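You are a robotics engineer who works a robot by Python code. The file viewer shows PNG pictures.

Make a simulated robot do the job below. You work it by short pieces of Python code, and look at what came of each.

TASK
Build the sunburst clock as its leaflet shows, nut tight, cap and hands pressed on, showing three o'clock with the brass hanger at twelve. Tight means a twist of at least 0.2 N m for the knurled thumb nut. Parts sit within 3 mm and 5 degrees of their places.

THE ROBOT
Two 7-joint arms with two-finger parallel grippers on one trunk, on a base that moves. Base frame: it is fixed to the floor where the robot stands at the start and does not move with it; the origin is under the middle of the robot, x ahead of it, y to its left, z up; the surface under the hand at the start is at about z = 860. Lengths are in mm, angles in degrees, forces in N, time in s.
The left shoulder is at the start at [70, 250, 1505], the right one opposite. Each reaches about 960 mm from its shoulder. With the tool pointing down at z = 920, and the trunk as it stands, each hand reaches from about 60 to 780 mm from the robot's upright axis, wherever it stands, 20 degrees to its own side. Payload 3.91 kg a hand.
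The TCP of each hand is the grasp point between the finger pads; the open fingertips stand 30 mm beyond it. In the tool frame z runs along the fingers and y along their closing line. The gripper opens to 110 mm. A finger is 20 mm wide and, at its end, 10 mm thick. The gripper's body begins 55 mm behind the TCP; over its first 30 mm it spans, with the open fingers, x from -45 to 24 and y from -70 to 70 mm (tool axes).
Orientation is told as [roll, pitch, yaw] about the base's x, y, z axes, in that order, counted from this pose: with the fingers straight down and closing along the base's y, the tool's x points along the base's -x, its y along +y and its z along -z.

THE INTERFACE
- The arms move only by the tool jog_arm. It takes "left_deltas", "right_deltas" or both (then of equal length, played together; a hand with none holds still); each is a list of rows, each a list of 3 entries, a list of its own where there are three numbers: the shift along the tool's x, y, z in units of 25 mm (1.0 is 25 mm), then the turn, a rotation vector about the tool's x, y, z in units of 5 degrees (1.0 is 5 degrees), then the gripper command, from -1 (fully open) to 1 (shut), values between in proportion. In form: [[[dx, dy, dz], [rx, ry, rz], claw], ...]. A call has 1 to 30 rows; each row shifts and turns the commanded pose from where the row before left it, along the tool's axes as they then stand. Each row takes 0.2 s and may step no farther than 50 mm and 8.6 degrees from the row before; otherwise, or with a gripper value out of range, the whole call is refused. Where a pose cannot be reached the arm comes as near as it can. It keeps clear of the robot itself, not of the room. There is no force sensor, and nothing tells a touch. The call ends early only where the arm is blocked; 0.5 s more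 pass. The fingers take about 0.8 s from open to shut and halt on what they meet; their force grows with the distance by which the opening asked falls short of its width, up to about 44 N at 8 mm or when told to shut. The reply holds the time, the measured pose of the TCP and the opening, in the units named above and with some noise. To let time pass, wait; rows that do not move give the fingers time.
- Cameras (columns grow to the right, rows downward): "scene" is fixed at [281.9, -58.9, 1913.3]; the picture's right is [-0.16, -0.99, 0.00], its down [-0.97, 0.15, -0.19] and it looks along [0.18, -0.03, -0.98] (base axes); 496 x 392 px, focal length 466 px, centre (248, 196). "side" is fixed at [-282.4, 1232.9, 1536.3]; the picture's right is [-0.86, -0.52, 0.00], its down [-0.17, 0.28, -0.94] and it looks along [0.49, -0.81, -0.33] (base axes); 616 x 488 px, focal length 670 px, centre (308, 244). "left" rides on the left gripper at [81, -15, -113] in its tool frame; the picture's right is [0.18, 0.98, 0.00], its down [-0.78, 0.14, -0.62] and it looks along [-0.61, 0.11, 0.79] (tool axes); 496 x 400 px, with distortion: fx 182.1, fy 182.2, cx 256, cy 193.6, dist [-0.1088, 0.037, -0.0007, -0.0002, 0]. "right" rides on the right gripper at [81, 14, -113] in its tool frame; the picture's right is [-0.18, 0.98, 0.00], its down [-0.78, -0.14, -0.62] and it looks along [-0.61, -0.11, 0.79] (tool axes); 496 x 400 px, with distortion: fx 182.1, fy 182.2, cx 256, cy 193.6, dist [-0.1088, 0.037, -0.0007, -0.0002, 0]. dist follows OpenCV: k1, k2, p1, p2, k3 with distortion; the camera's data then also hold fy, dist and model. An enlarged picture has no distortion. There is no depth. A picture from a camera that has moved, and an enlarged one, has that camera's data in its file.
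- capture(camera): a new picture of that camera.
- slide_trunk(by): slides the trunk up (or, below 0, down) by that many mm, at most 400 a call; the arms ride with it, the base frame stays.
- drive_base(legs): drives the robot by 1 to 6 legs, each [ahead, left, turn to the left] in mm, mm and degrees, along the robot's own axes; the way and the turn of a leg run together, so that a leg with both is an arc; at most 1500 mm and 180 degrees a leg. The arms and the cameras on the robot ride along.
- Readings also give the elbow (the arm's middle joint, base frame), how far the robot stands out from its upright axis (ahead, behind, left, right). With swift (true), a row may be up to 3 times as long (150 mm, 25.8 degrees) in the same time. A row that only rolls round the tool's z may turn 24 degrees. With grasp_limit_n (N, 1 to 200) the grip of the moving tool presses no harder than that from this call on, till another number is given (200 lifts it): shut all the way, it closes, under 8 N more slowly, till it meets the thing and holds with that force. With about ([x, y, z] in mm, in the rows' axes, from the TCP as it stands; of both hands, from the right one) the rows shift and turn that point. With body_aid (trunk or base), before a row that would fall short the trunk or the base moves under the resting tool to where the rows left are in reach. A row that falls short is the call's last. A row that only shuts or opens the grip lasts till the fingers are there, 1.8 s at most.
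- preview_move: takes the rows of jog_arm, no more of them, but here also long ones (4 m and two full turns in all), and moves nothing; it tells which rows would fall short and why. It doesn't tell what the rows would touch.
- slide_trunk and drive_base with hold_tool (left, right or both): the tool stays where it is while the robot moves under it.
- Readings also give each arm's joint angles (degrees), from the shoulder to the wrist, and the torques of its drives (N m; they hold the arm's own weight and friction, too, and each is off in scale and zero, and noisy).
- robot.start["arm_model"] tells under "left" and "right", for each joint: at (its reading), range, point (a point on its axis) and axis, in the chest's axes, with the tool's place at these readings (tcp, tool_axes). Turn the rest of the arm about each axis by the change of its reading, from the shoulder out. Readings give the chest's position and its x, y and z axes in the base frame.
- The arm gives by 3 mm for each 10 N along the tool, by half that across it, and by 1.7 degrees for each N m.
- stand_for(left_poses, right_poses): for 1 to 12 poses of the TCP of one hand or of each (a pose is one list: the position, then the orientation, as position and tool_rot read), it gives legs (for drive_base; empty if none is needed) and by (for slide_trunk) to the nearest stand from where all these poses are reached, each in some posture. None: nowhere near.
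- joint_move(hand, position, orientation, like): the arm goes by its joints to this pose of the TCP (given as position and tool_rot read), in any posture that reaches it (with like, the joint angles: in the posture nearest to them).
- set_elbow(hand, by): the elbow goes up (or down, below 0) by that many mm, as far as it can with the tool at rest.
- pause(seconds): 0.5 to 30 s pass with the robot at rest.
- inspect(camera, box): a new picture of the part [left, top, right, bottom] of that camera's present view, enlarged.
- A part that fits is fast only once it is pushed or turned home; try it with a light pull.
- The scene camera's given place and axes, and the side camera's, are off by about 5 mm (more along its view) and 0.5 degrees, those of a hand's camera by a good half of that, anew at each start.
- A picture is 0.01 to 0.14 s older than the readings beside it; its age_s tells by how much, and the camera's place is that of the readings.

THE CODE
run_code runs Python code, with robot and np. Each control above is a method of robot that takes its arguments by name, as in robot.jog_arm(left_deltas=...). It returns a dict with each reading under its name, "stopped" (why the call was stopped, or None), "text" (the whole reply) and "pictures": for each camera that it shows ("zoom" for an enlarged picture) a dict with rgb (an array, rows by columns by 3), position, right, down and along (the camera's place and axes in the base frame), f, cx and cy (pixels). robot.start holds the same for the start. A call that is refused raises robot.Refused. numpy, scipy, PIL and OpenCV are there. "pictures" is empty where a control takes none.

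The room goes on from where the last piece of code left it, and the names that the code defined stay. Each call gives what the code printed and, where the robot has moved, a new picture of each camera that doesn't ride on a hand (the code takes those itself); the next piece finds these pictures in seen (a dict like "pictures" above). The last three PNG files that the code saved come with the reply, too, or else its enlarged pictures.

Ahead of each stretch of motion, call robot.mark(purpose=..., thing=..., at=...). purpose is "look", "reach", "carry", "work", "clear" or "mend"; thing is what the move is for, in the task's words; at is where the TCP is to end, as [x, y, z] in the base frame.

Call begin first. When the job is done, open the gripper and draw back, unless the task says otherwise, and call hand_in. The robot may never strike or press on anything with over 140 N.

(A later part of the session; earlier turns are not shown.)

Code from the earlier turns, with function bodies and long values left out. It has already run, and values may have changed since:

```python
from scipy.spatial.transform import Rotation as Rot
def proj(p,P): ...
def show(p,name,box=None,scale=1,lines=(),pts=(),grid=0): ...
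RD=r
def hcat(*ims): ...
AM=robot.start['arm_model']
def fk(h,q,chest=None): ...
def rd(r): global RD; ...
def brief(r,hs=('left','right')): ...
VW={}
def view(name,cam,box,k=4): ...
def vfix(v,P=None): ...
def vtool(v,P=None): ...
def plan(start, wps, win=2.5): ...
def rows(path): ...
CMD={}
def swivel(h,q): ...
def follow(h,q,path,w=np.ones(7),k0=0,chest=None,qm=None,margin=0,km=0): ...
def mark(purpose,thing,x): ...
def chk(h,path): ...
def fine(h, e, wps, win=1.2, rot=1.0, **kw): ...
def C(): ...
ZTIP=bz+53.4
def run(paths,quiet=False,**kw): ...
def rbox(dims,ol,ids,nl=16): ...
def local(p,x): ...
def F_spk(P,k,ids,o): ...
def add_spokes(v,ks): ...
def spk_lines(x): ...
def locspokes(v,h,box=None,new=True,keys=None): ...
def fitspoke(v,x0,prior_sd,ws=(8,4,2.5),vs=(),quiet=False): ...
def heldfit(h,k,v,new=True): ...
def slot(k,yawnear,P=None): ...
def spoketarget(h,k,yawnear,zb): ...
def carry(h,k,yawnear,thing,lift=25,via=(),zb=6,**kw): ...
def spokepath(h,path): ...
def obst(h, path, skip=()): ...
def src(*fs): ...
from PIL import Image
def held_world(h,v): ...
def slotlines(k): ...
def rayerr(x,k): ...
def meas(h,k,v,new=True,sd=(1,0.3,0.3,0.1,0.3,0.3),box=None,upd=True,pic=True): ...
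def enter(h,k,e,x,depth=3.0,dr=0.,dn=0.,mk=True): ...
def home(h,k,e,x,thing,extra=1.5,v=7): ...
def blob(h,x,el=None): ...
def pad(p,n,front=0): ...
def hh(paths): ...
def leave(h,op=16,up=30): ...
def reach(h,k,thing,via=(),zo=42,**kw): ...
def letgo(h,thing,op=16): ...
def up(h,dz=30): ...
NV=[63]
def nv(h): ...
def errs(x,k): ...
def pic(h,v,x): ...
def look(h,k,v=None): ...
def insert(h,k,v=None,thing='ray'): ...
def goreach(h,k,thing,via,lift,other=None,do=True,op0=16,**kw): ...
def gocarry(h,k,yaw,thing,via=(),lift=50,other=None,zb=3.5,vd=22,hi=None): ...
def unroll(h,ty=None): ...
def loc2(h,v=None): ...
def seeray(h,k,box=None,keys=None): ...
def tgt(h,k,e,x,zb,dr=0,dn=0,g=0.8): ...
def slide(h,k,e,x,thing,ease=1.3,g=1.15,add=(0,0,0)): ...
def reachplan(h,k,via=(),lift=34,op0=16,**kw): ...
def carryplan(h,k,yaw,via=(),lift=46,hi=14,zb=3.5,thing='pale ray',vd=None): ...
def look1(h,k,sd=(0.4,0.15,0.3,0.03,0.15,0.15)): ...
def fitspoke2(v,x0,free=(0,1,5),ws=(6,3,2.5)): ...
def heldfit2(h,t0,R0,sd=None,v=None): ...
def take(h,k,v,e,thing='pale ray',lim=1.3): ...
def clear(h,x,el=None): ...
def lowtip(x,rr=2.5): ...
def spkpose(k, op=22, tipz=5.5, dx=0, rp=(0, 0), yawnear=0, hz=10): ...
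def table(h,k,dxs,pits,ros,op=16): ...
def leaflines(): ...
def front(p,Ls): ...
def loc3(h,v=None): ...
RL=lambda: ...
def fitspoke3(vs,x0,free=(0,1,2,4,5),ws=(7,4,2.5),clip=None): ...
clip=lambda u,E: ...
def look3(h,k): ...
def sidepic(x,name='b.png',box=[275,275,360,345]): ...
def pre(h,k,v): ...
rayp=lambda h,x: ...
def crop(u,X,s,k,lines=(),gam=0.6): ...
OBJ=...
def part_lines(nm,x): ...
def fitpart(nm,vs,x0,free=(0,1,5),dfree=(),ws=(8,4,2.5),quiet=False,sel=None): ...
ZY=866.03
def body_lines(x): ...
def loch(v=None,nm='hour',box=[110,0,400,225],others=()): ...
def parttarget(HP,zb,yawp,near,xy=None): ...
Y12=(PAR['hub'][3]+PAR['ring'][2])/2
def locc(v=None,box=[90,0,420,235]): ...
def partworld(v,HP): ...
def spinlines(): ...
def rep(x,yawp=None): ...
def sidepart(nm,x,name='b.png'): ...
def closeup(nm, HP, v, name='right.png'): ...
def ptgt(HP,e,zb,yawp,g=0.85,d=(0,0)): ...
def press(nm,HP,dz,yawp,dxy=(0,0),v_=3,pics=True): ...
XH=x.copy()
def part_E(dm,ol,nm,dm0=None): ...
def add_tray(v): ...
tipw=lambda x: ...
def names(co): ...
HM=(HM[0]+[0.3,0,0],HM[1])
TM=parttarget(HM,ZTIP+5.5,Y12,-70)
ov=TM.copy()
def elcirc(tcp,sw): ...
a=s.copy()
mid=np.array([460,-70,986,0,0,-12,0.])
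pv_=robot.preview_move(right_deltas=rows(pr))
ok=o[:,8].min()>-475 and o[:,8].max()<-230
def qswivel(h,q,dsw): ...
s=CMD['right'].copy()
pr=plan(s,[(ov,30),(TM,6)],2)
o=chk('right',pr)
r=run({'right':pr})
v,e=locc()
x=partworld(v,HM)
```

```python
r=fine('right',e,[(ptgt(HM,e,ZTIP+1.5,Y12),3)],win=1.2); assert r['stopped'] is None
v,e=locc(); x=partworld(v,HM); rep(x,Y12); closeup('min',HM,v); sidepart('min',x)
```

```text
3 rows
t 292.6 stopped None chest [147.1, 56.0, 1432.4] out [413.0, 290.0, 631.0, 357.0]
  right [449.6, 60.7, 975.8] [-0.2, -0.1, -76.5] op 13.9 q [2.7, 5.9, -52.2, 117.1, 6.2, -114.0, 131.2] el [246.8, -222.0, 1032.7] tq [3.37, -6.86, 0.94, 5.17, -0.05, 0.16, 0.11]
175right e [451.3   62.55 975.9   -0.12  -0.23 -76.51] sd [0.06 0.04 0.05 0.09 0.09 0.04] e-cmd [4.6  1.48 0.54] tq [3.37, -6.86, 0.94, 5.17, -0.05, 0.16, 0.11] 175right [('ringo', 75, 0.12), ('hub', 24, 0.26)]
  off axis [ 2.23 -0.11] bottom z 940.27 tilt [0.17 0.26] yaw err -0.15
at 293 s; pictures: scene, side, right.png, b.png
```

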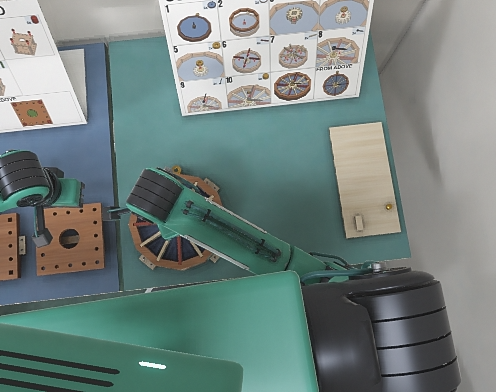

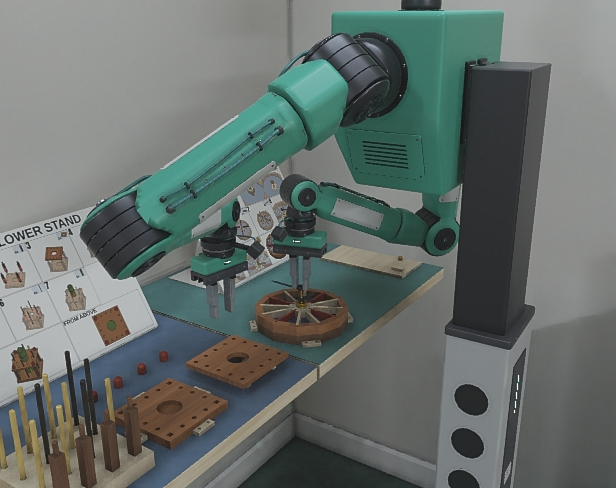

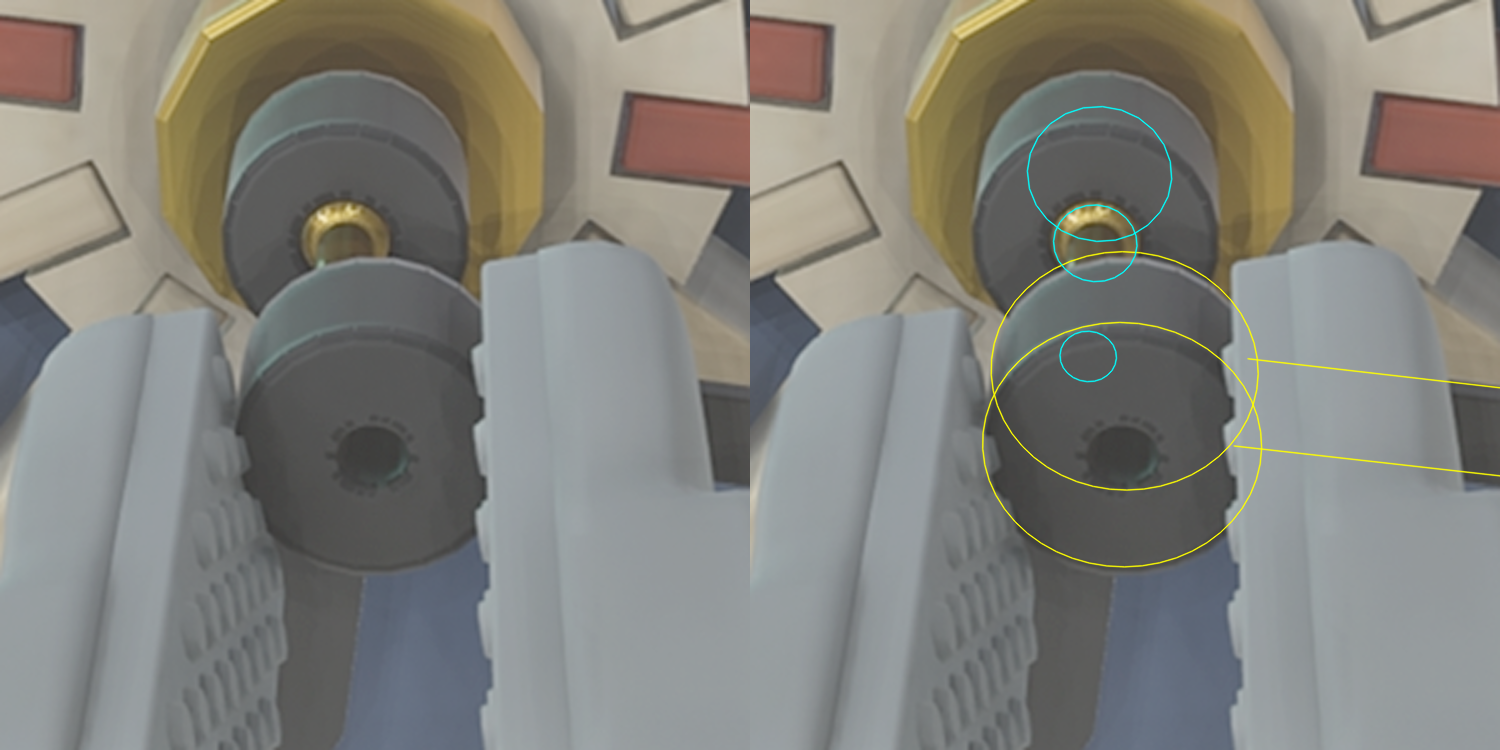

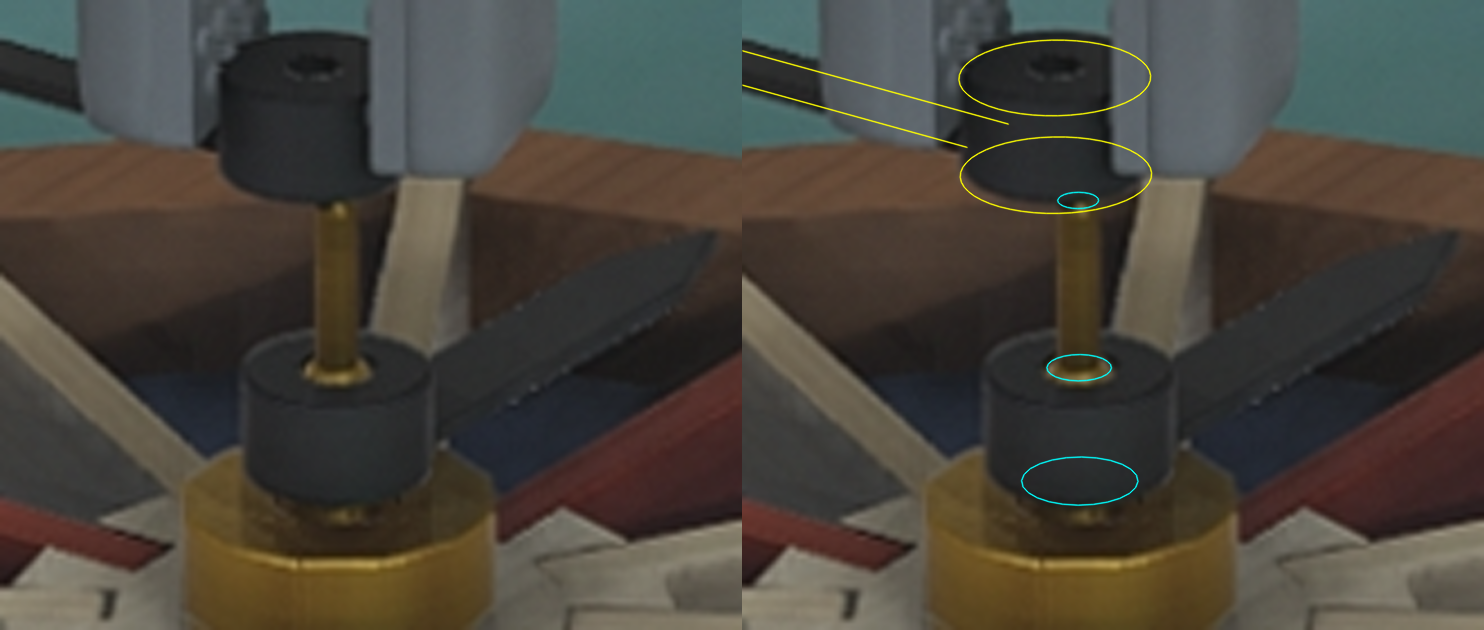

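```python
ur,us='%dright'%(NV[0]-1),'%dside'%NV[0]; print(ur in VW,us in VW)
xf_,d_=fitpart('min',[ur,us],x,free=(0,1,2),ws=(8,4,2.5)); print(x,xf_); rep(xf_,Y12)
p=vfix(us); q=proj(p,[*C()[:2],936])[0]; b=[q[0]-60,q[1]-55,q[0]+60,q[1]+55]
Image.fromarray(hcat(show(p,None,b,6.5,part_lines('min',xf_)+spinlines()+part_lines('hour',XH)),crop(ur,x[:3],150,2.4,part_lines('min',xf_)+spinlines()+part_lines('hour',XH)))).save('b.png')
```

```text
True True
n [19, 74] of [51, 81] mad px 0.78
[451.06  62.7  940.27  -0.27   0.15  -3.93] [451.09  62.92 941.34  -0.27   0.15  -3.93]
  off axis [2.25 0.11] bottom z 941.34 tilt [0.17 0.26] yaw err -0.15
at 293 s; pictures: b.png
```

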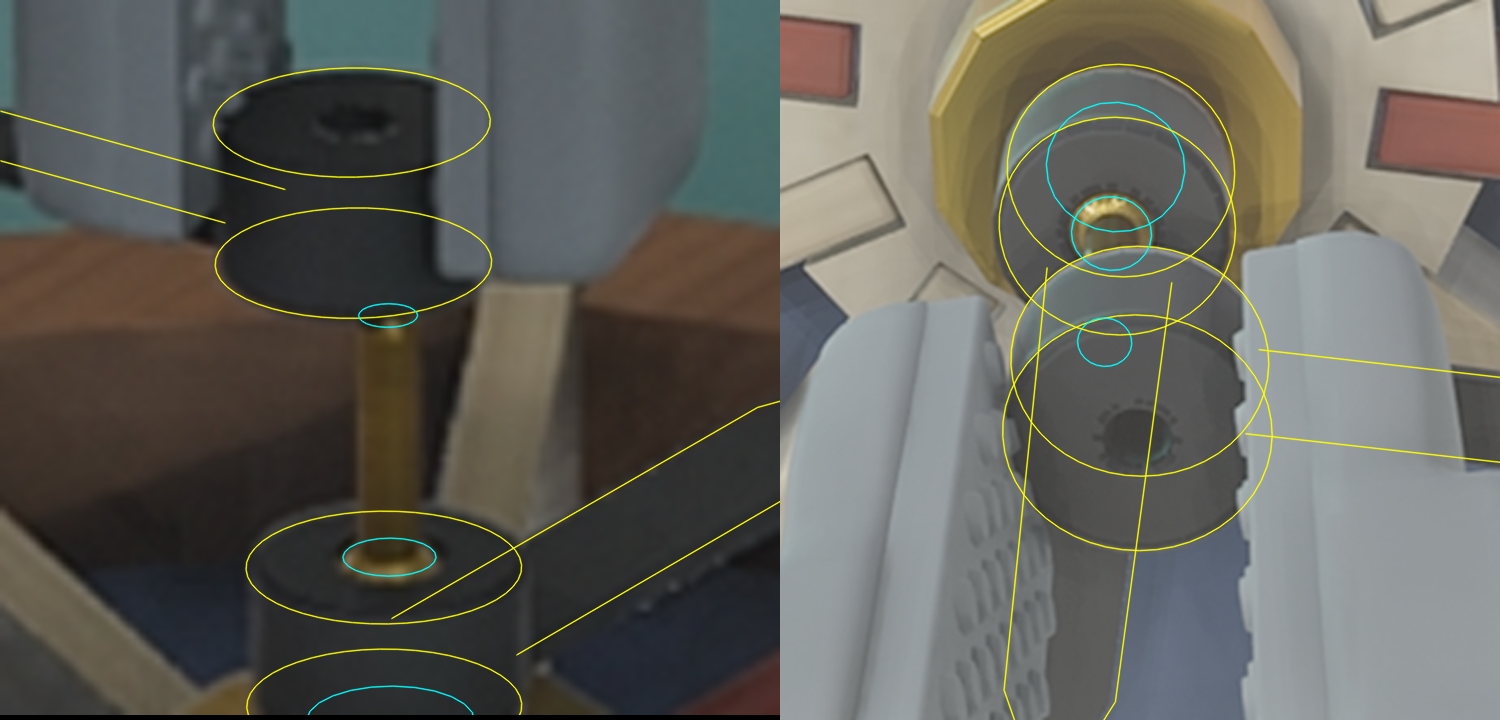

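```python
c_,R_=vtool(v); HM=(R_.T@(xf_[:3]-c_),HM[1]); print(HM[0])
r=fine('right',e,[(ptgt(HM,e,ZTIP+1.0,Y12,g=0.9),2.5)],win=1.2); assert r['stopped'] is None
v,e=locc(); x=partworld(v,HM); rep(x,Y12); closeup('min',HM,v); sidepart('min',x)
```

```text
[ 0.55 -0.05 34.55]
3 rows
t 293.7 stopped None chest [147.0, 55.9, 1432.4] out [413.0, 290.0, 631.0, 360.0]
  right [446.3, 61.6, 974.1] [0.5, 0.0, -76.5] op 13.9 q [2.2, 6.4, -52.5, 117.6, 5.8, -113.2, 131.4] el [242.4, -221.5, 1034.8] tq [3.24, -7.35, 1.23, 5.36, 0.05, 0.18, 0.01]
178right e [448.11  62.08 974.29   0.53  -0.02 -76.52] sd [0.05 0.04 0.05 0.09 0.09 0.04] e-cmd [3.52 1.25 0.76] tq [3.24, -7.35, 1.23, 5.36, 0.05, 0.18, 0.01] 178right [('ringo', 76, 0.12), ('hub', 25, 0.18)]
  off axis [-0.6  -0.14] bottom z 939.74 tilt [-0.41 -0.1 ] yaw err -0.16
at 294 s; pictures: scene, side, right.png, b.png
```

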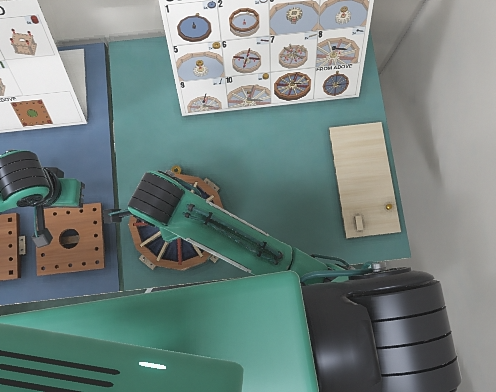

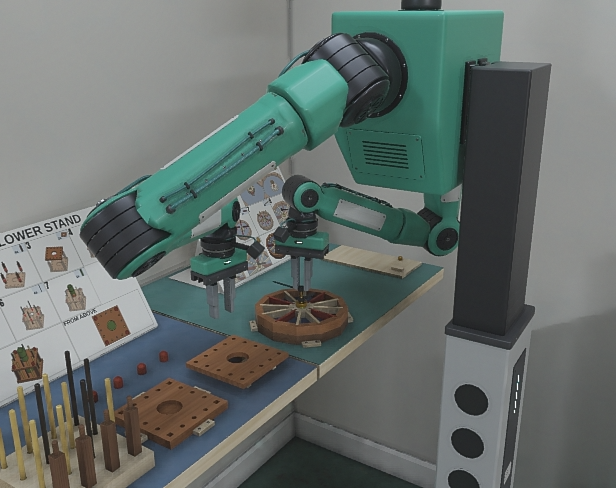

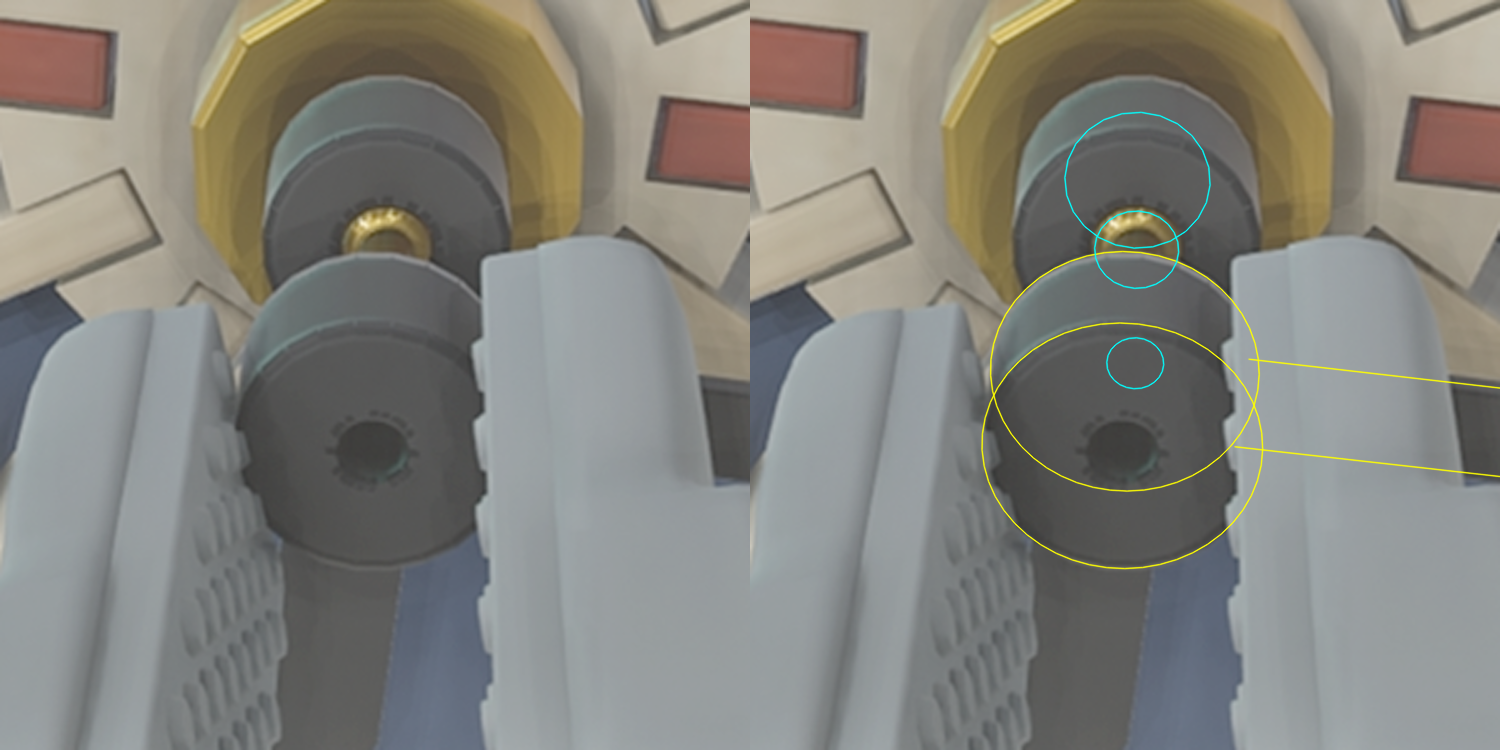

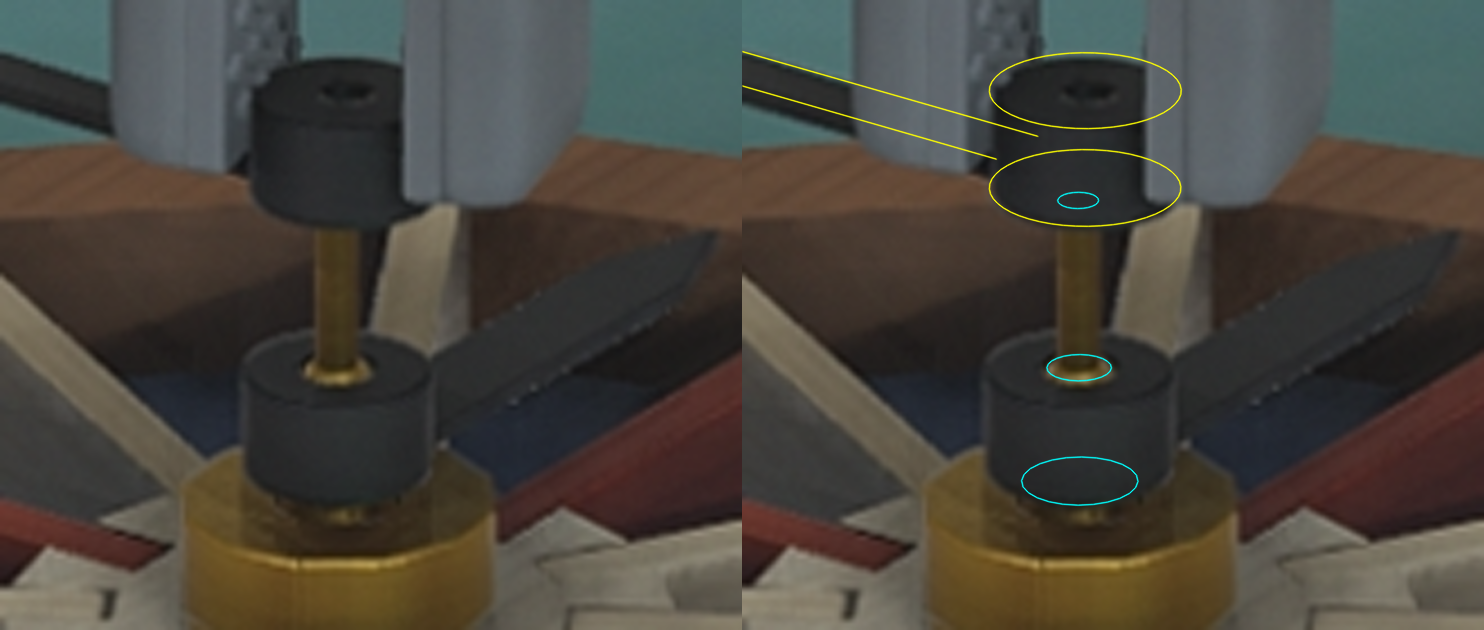

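```python
Z0=(e-CMD['right'])[2]
v,e,x=press('min',HM,-4.2,Y12,dxy=(0.4,0.1),v_=2)
```

```text
181right e [448.27  62.62 969.08   0.51  -0.04 -76.51] sd [0.05 0.04 0.05 0.08 0.08 0.04] e-cmd [ 3.28  1.68 -0.25] tq [2.91, -6.97, 1.18, 5.42, 0.1, 0.08, 0.02] 181right [('ringo', 75, 0.12), ('hub', 24, 0.17)]
  off axis [-0.44  0.38] bottom z 934.53 tilt [-0.4  -0.08] yaw err -0.15
  op 13.9 stopped None push N about -3.3
at 295 s; pictures: scene, side, right.png, b.png
```

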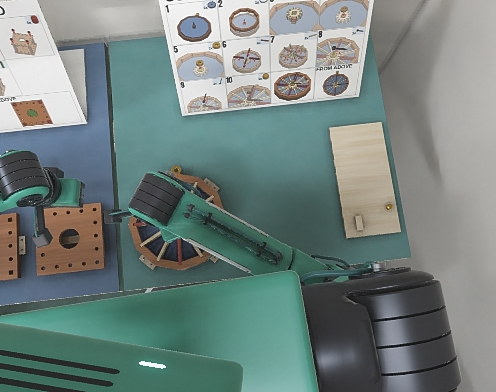

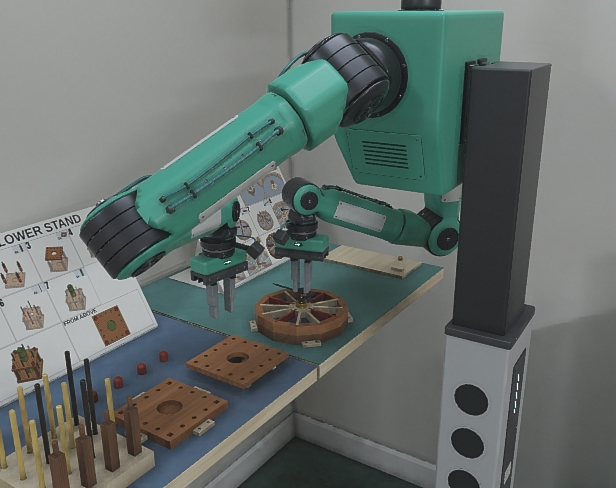

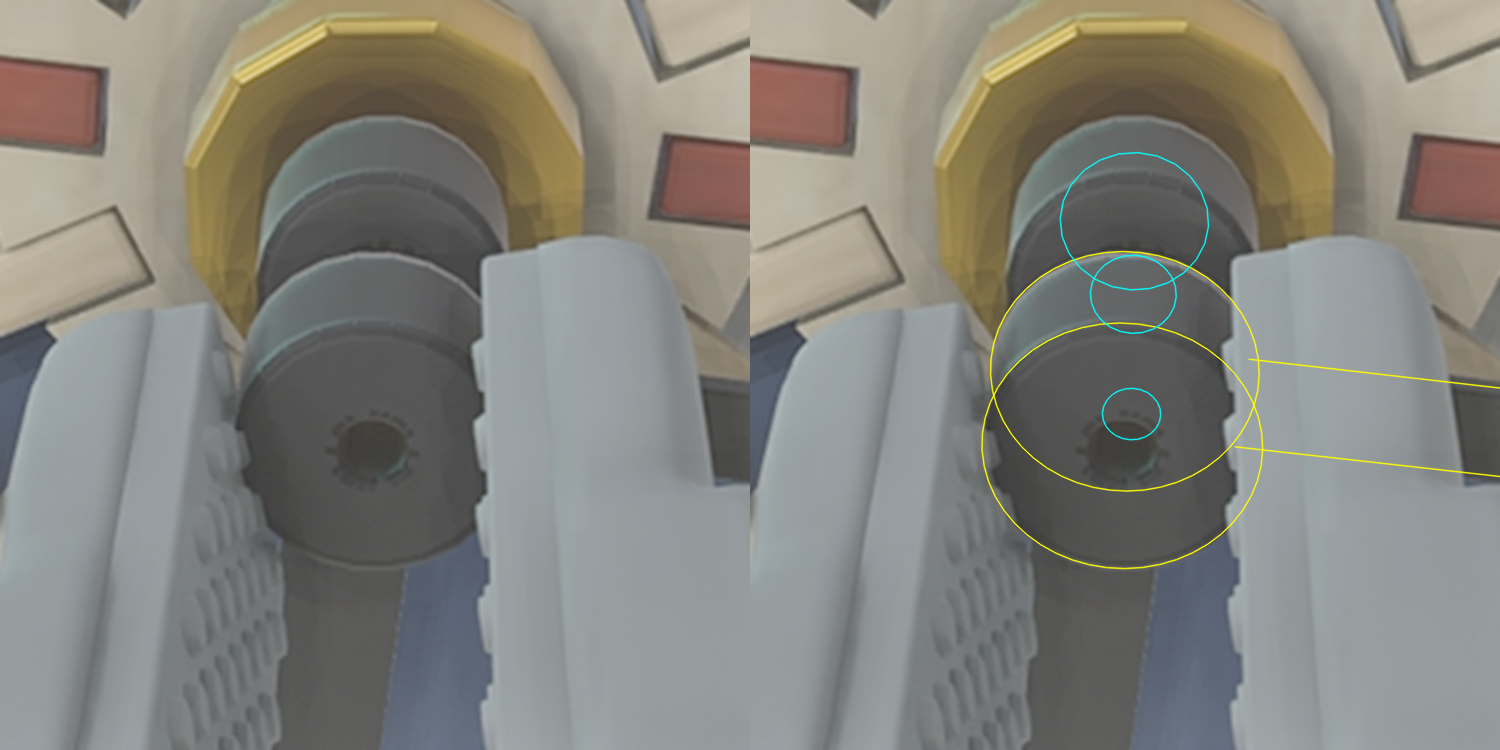

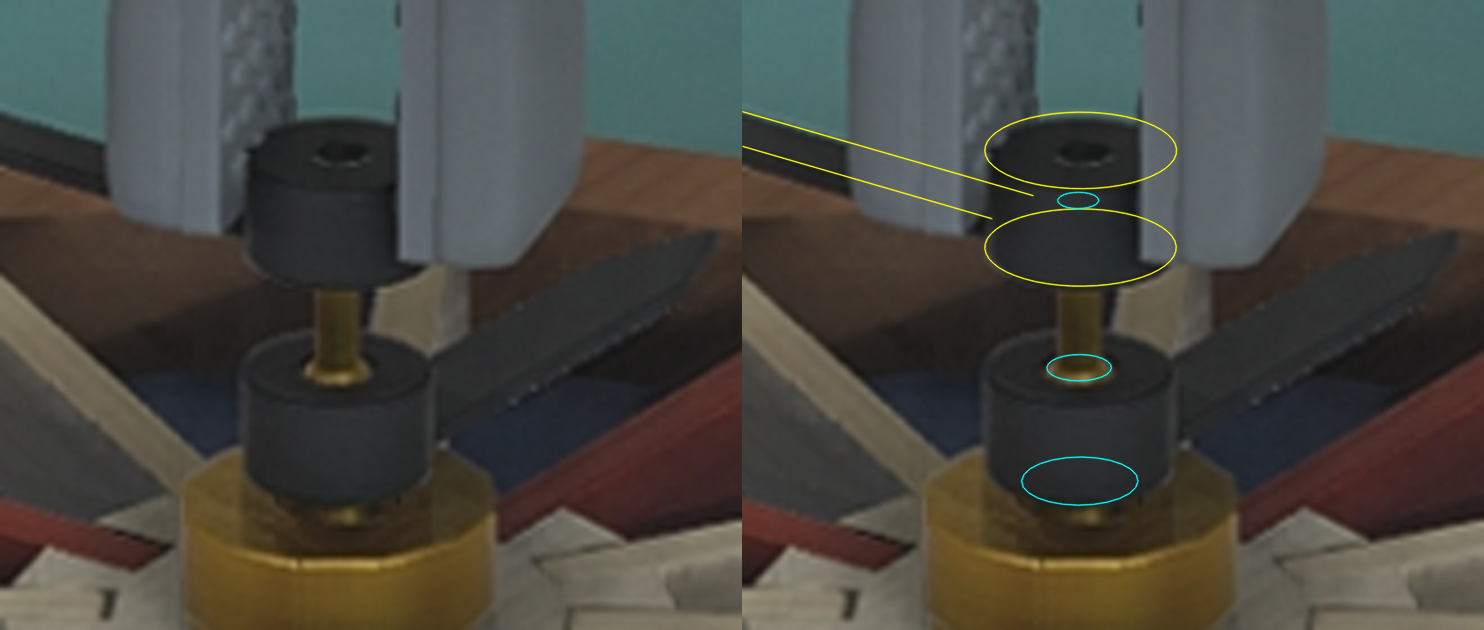

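```python
Z0=0.1
mark('work','minute hand',parttarget(HM,923.5,Y12,-70))
v,e,x=press('min',HM,-13.5,Y12,dxy=(0.15,-0.1),v_=3)
```

```text
184right e [448.61  62.45 959.1    0.63   0.09 -76.53] sd [0.05 0.04 0.04 0.07 0.07 0.03] e-cmd [3.47 1.61 3.27] tq [0.12, -3.67, -0.47, 2.18, 0.3, -0.48, 0.09] 184right [('ringo', 72, 0.11), ('hub', 26, 0.17)]
  off axis [-0.05  0.3 ] bottom z 924.55 tilt [-0.49 -0.23] yaw err -0.17
  op 13.9 stopped None push N about 10.5
at 296 s; pictures: scene, side, right.png, b.png
```

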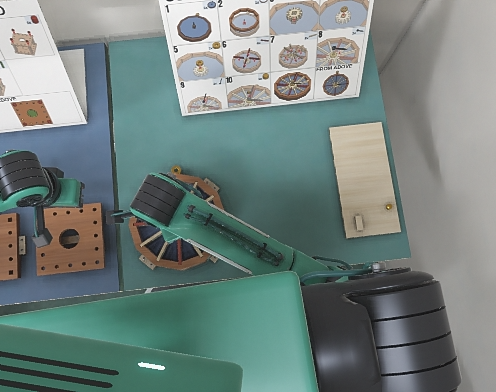

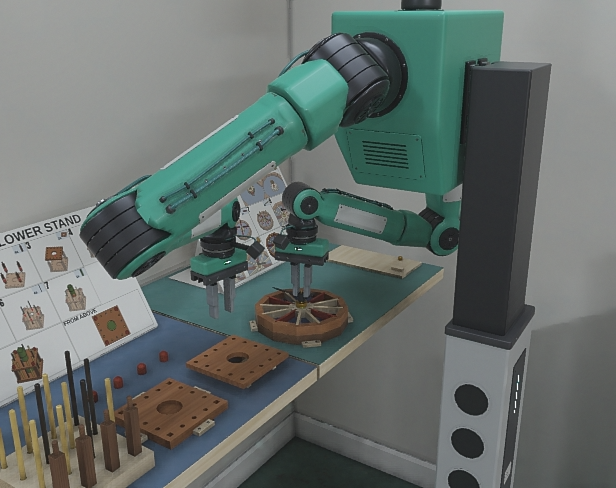

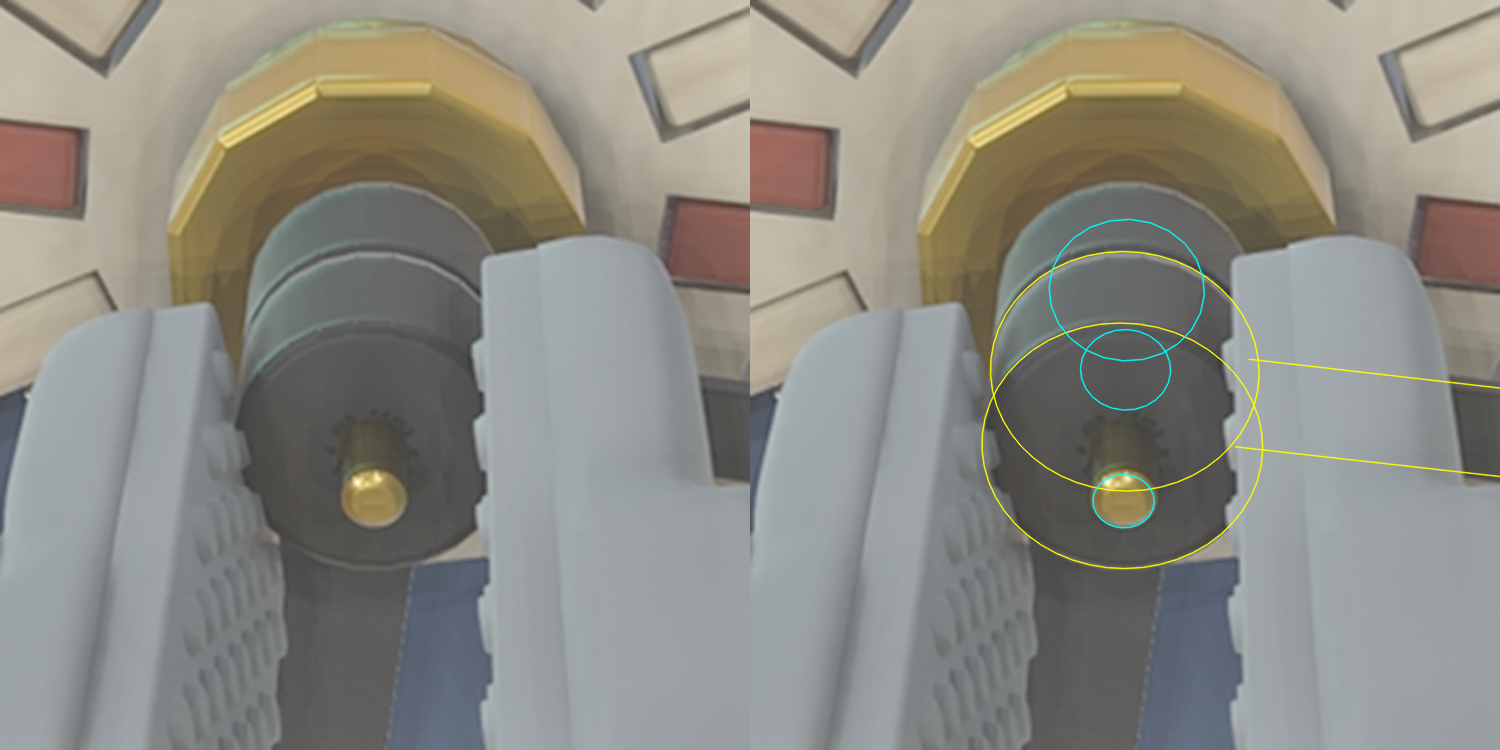

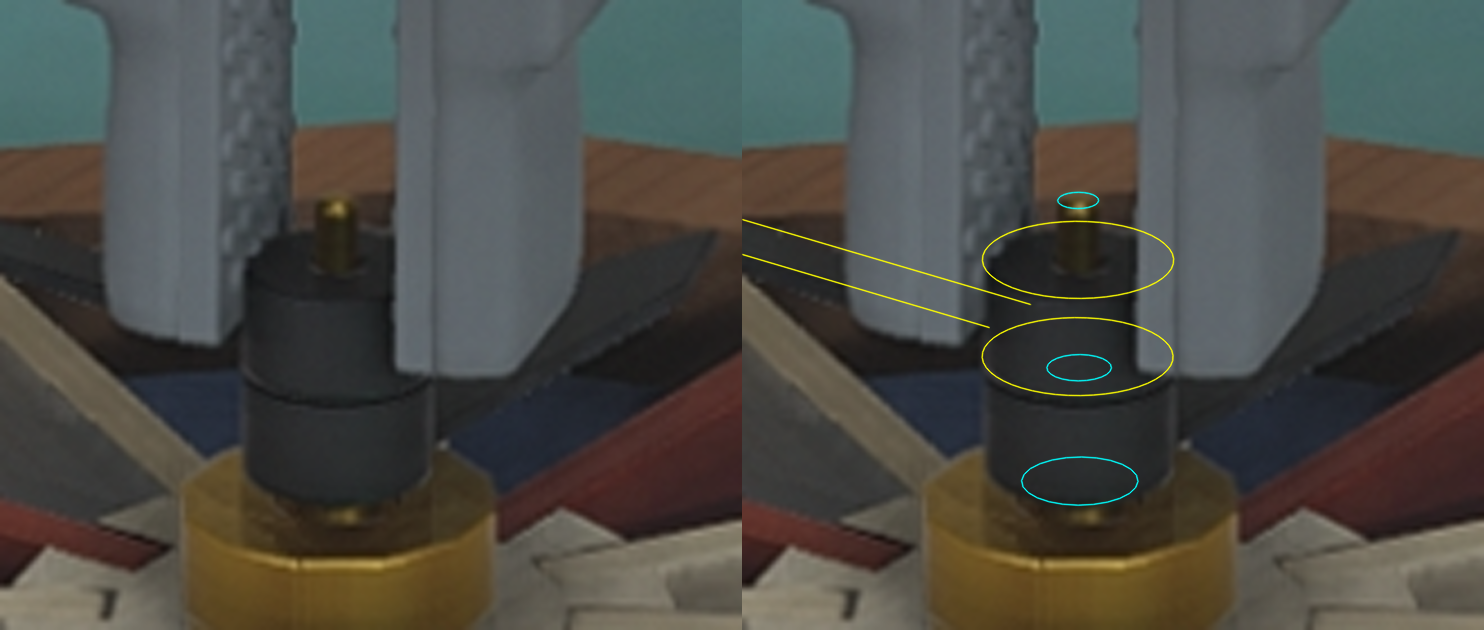

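```python
v,e,x=press('min',HM,-4.2,Y12,v_=3)
```

```text
187right e [448.59  62.38 959.07   0.74   0.15 -76.44] sd [0.05 0.04 0.04 0.07 0.07 0.03] e-cmd [3.45 1.55 7.44] tq [-0.35, -2.31, 0.46, -1.37, 0.13, 0.04, 0.06] 187right [('ringo', 72, 0.09), ('hub', 25, 0.18)]
  off axis [-0.01  0.29] bottom z 924.52 tilt [-0.58 -0.32] yaw err -0.09
  op 13.9 stopped None push N about 24.2
at 297 s; pictures: scene, side, right.png, b.png
```

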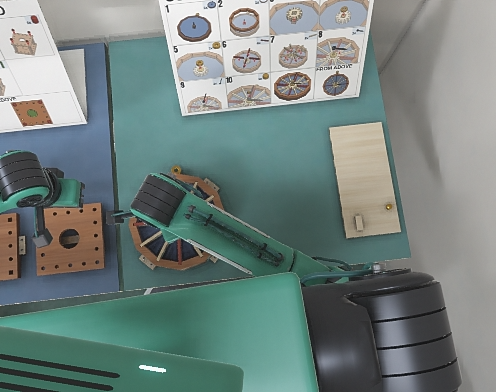

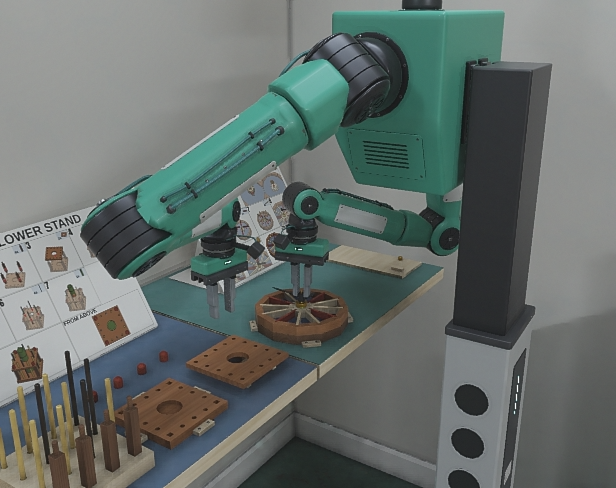

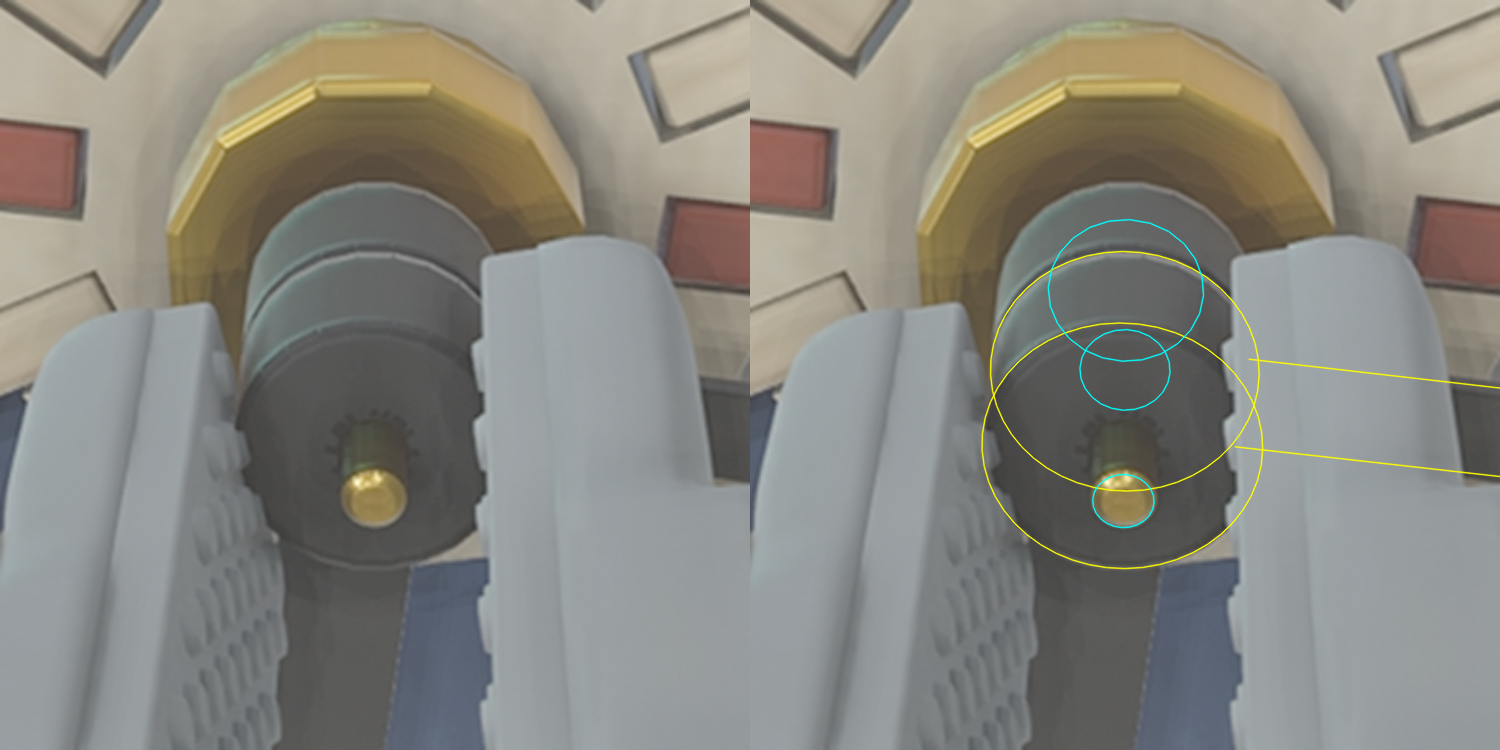

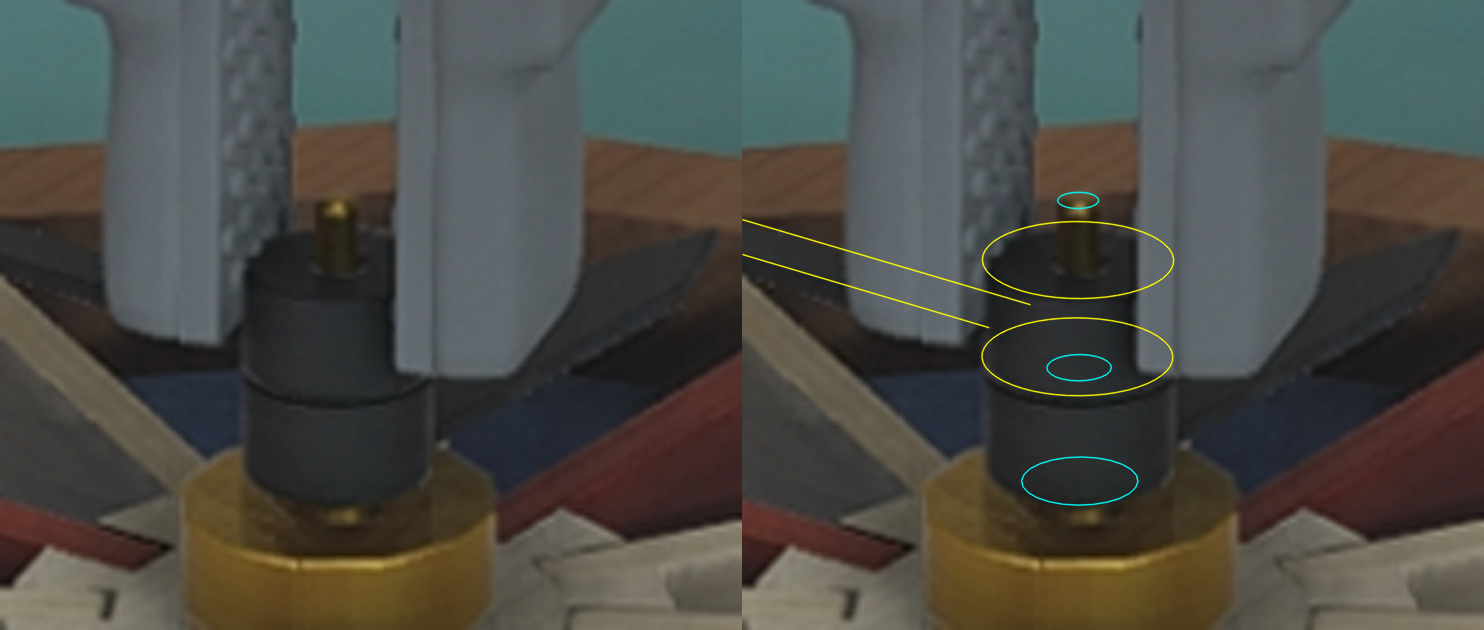

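```python
v,e,x=press('min',HM,8.5,Y12,v_=4)
```

```text
190right e [448.78  62.57 959.1    0.4   -0.05 -76.36] sd [0.05 0.04 0.04 0.07 0.07 0.03] e-cmd [ 3.64  1.73 -1.03] tq [2.67, -8.53, 0.17, 6.93, 0.26, -0.35, 0.11] 190right [('ringo', 72, 0.09), ('hub', 25, 0.25)]
  off axis [0.   0.31] bottom z 924.54 tilt [-0.29 -0.04] yaw err 0.00
  op 13.9 stopped None push N about -3.7
at 298 s; pictures: scene, side, right.png, b.png
```

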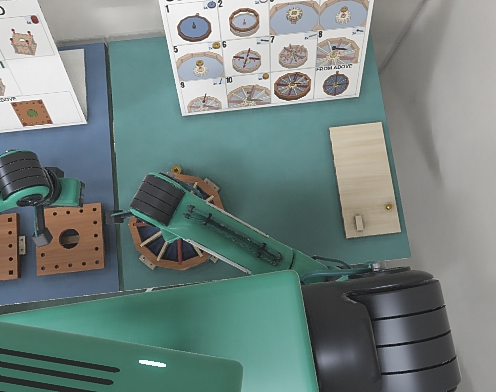

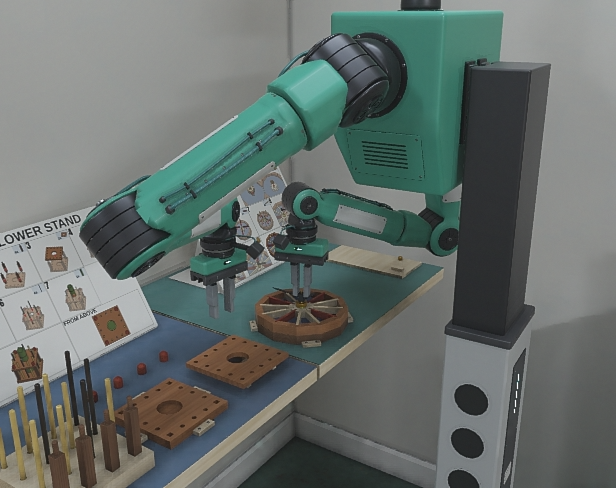

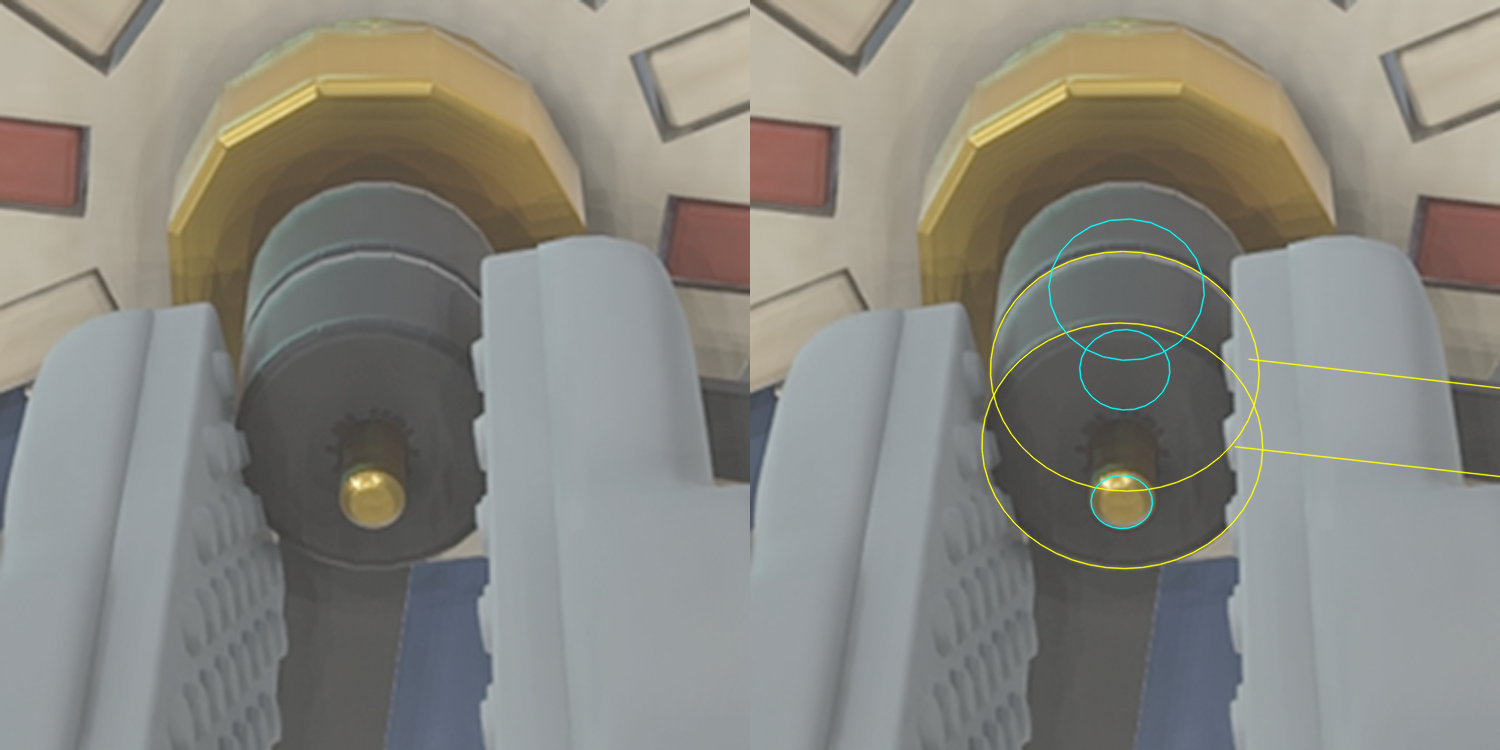

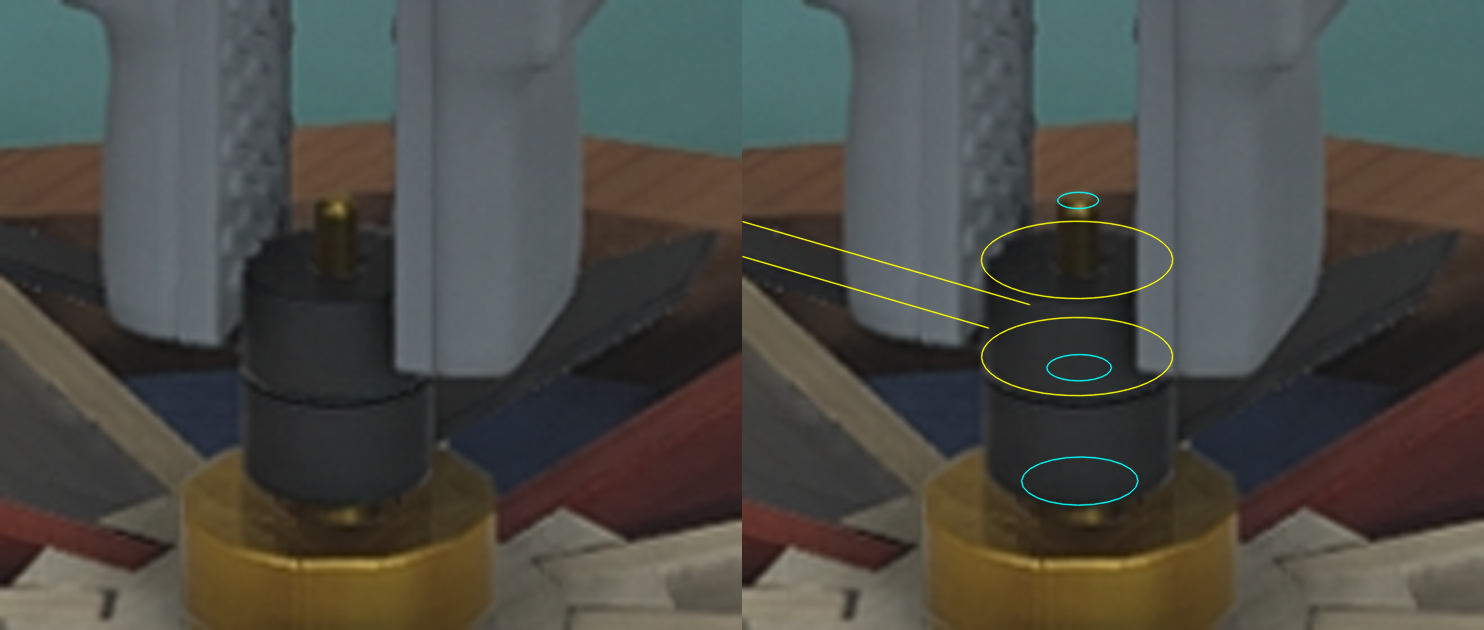

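```python
XM=x.copy()
s=CMD['right'].copy(); s[6]=24; off=(e-CMD['right']); print('off',off[:6], OBJ['cap'])
for yw in(-76,-65,-50):
    a=s.copy(); a[2]+=19
    b=np.array([440,-60,975,0,0,s[5]+(yw-s[5])*0.26,28.]); c=np.array([*OBJ['cap'][:2],928,0,0,yw,28.]); g=c.copy(); g[2]=ZY+32+14
    c[1]+=4
    pr=plan(s,[(a,14),(b,40),(c,40),(g,10)],2); o=chk('right',pr); print(yw,'sw',o[:,10].round(0),'j6',o[:,5].round(0))
    # way back
    g2=g.copy(); g2[2]=900; a2=g2.copy(); a2[2]+=30; ov2=np.array([449,63,984,0,0,yw,0.]); b2=np.array([440,-60,980,0,0,yw,0.])
    pb=plan(g2,[(a2,16),(b2,40),(ov2,30)],2); ob=follow('right',o[-1,:7],pb,margin=19,km=0.1); print('   back el y',ob[:,8].round(0),'sw',ob[-1,10].round(0),'j6 min',ob[:,5].min().round(0),'q',ob[-1,:7].round(0))
```

```text
off [ 3.64  1.73 -1.03  0.13  0.03 -0.29] [ 412.42 -405.64  866.03    0.      0.      0.  ]
right elbow y [-224. -227. -246. -281. -320. -360. -398. -434. -465. -494. -518. -539. -556. -568. -570. -568. -568.] 
  end q [-35.  70. -13. 116.  48. -58. 111.] swivel -107.0 q min [ -36.    7.  -53.  116.    6. -114.  111.] max [  2.  71. -12. 131.  48. -58. 131.]
  clear {'fing': 155, 'body': 125, 'hull': 125, 'flange': 132, 'cam': 191, 'wrist': 102, 'arm': -64} lowest tip 880.0
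-76 sw [  -7.   -8.  -10.  -14.  -20.  -26.  -34.  -43.  -53.  -64.  -75.  -86.  -96. -104. -107. -107. -107.] j6 [-112. -113. -114. -112. -110. -107. -103.  -99.  -93.  -87.  -81.  -75.  -68.  -62.  -59.  -58.  -58.]
   back el y [-569. -574. -575. -567. -552. -532. -508. -480. -449. -417. -385. -355. -329. -305. -280. -263. -260.] sw -24.0 j6 min -114.0 q [  15.   12.  -63.  119.   21. -114.  146.]
right elbow y [-224. -227. -246. -283. -323. -364. -404. -441. -473. -502. -527. -548. -565. -576. -579. -577. -576.] 
  end q [-31.  74. -19. 116.  48. -55. 103.] swivel -112.0 q min [ -32.    7.  -53.  116.    6. -114.  103.] max [  2.  76. -19. 131.  49. -55. 131.]
  clear {'fing': 151, 'body': 124, 'hull': 124, 'flange': 132, 'cam': 191, 'wrist': 102, 'arm': -71} lowest tip 880.0
-65 sw [  -7.   -8.  -10.  -15.  -21.  -28.  -36.  -45.  -56.  -67.  -78.  -90. -100. -109. -113. -112. -112.] j6 [-112. -113. -114. -112. -110. -107. -103.  -98.  -92.  -86.  -80.  -72.  -65.  -58.  -55.  -55.  -55.]
   back el y [-578. -582. -583. -576. -561. -541. -518. -490. -458. -426. -392. -362. -335. -311. -286. -269. -265.] sw -26.0 j6 min -113.0 q [  17.   13.  -64.  119.   23. -113.  137.]
right elbow y [-224. -227. -247. -286. -328. -371. -412. -449. -483. -512. -537. -557. -573. -582. -584. -582. -582.] 
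  end q [-25.  78. -28. 116.  48. -52.  92.] swivel -117.0 q min [ -25.    7.  -53.  116.    6. -113.   92.] max [  2.  79. -28. 131.  49. -52. 131.]
  clear {'fing': 146, 'body': 114, 'hull': 114, 'flange': 132, 'cam': 187, 'wrist': 102, 'arm': -75} lowest tip 880.0
-50 sw [  -7.   -8.  -11.  -16.  -22.  -29.  -38.  -48.  -59.  -70.  -82.  -94. -105. -114. -117. -117. -117.] j6 [-112. -113. -113. -112. -110. -107. -102.  -97.  -91.  -84.  -77.  -70.  -62.  -55.  -52.  -52.  -52.]
   back el y [-583. -586. -587. -581. -569. -551. -528. -501. -470. -436. -402. -370. -343. -318. -293. -275. -272.] sw -28.0 j6 min -112.0 q [  19.   14.  -66.  119.   25. -112.  125.]
at 298 s; pictures: none, as the robot has not moved
```

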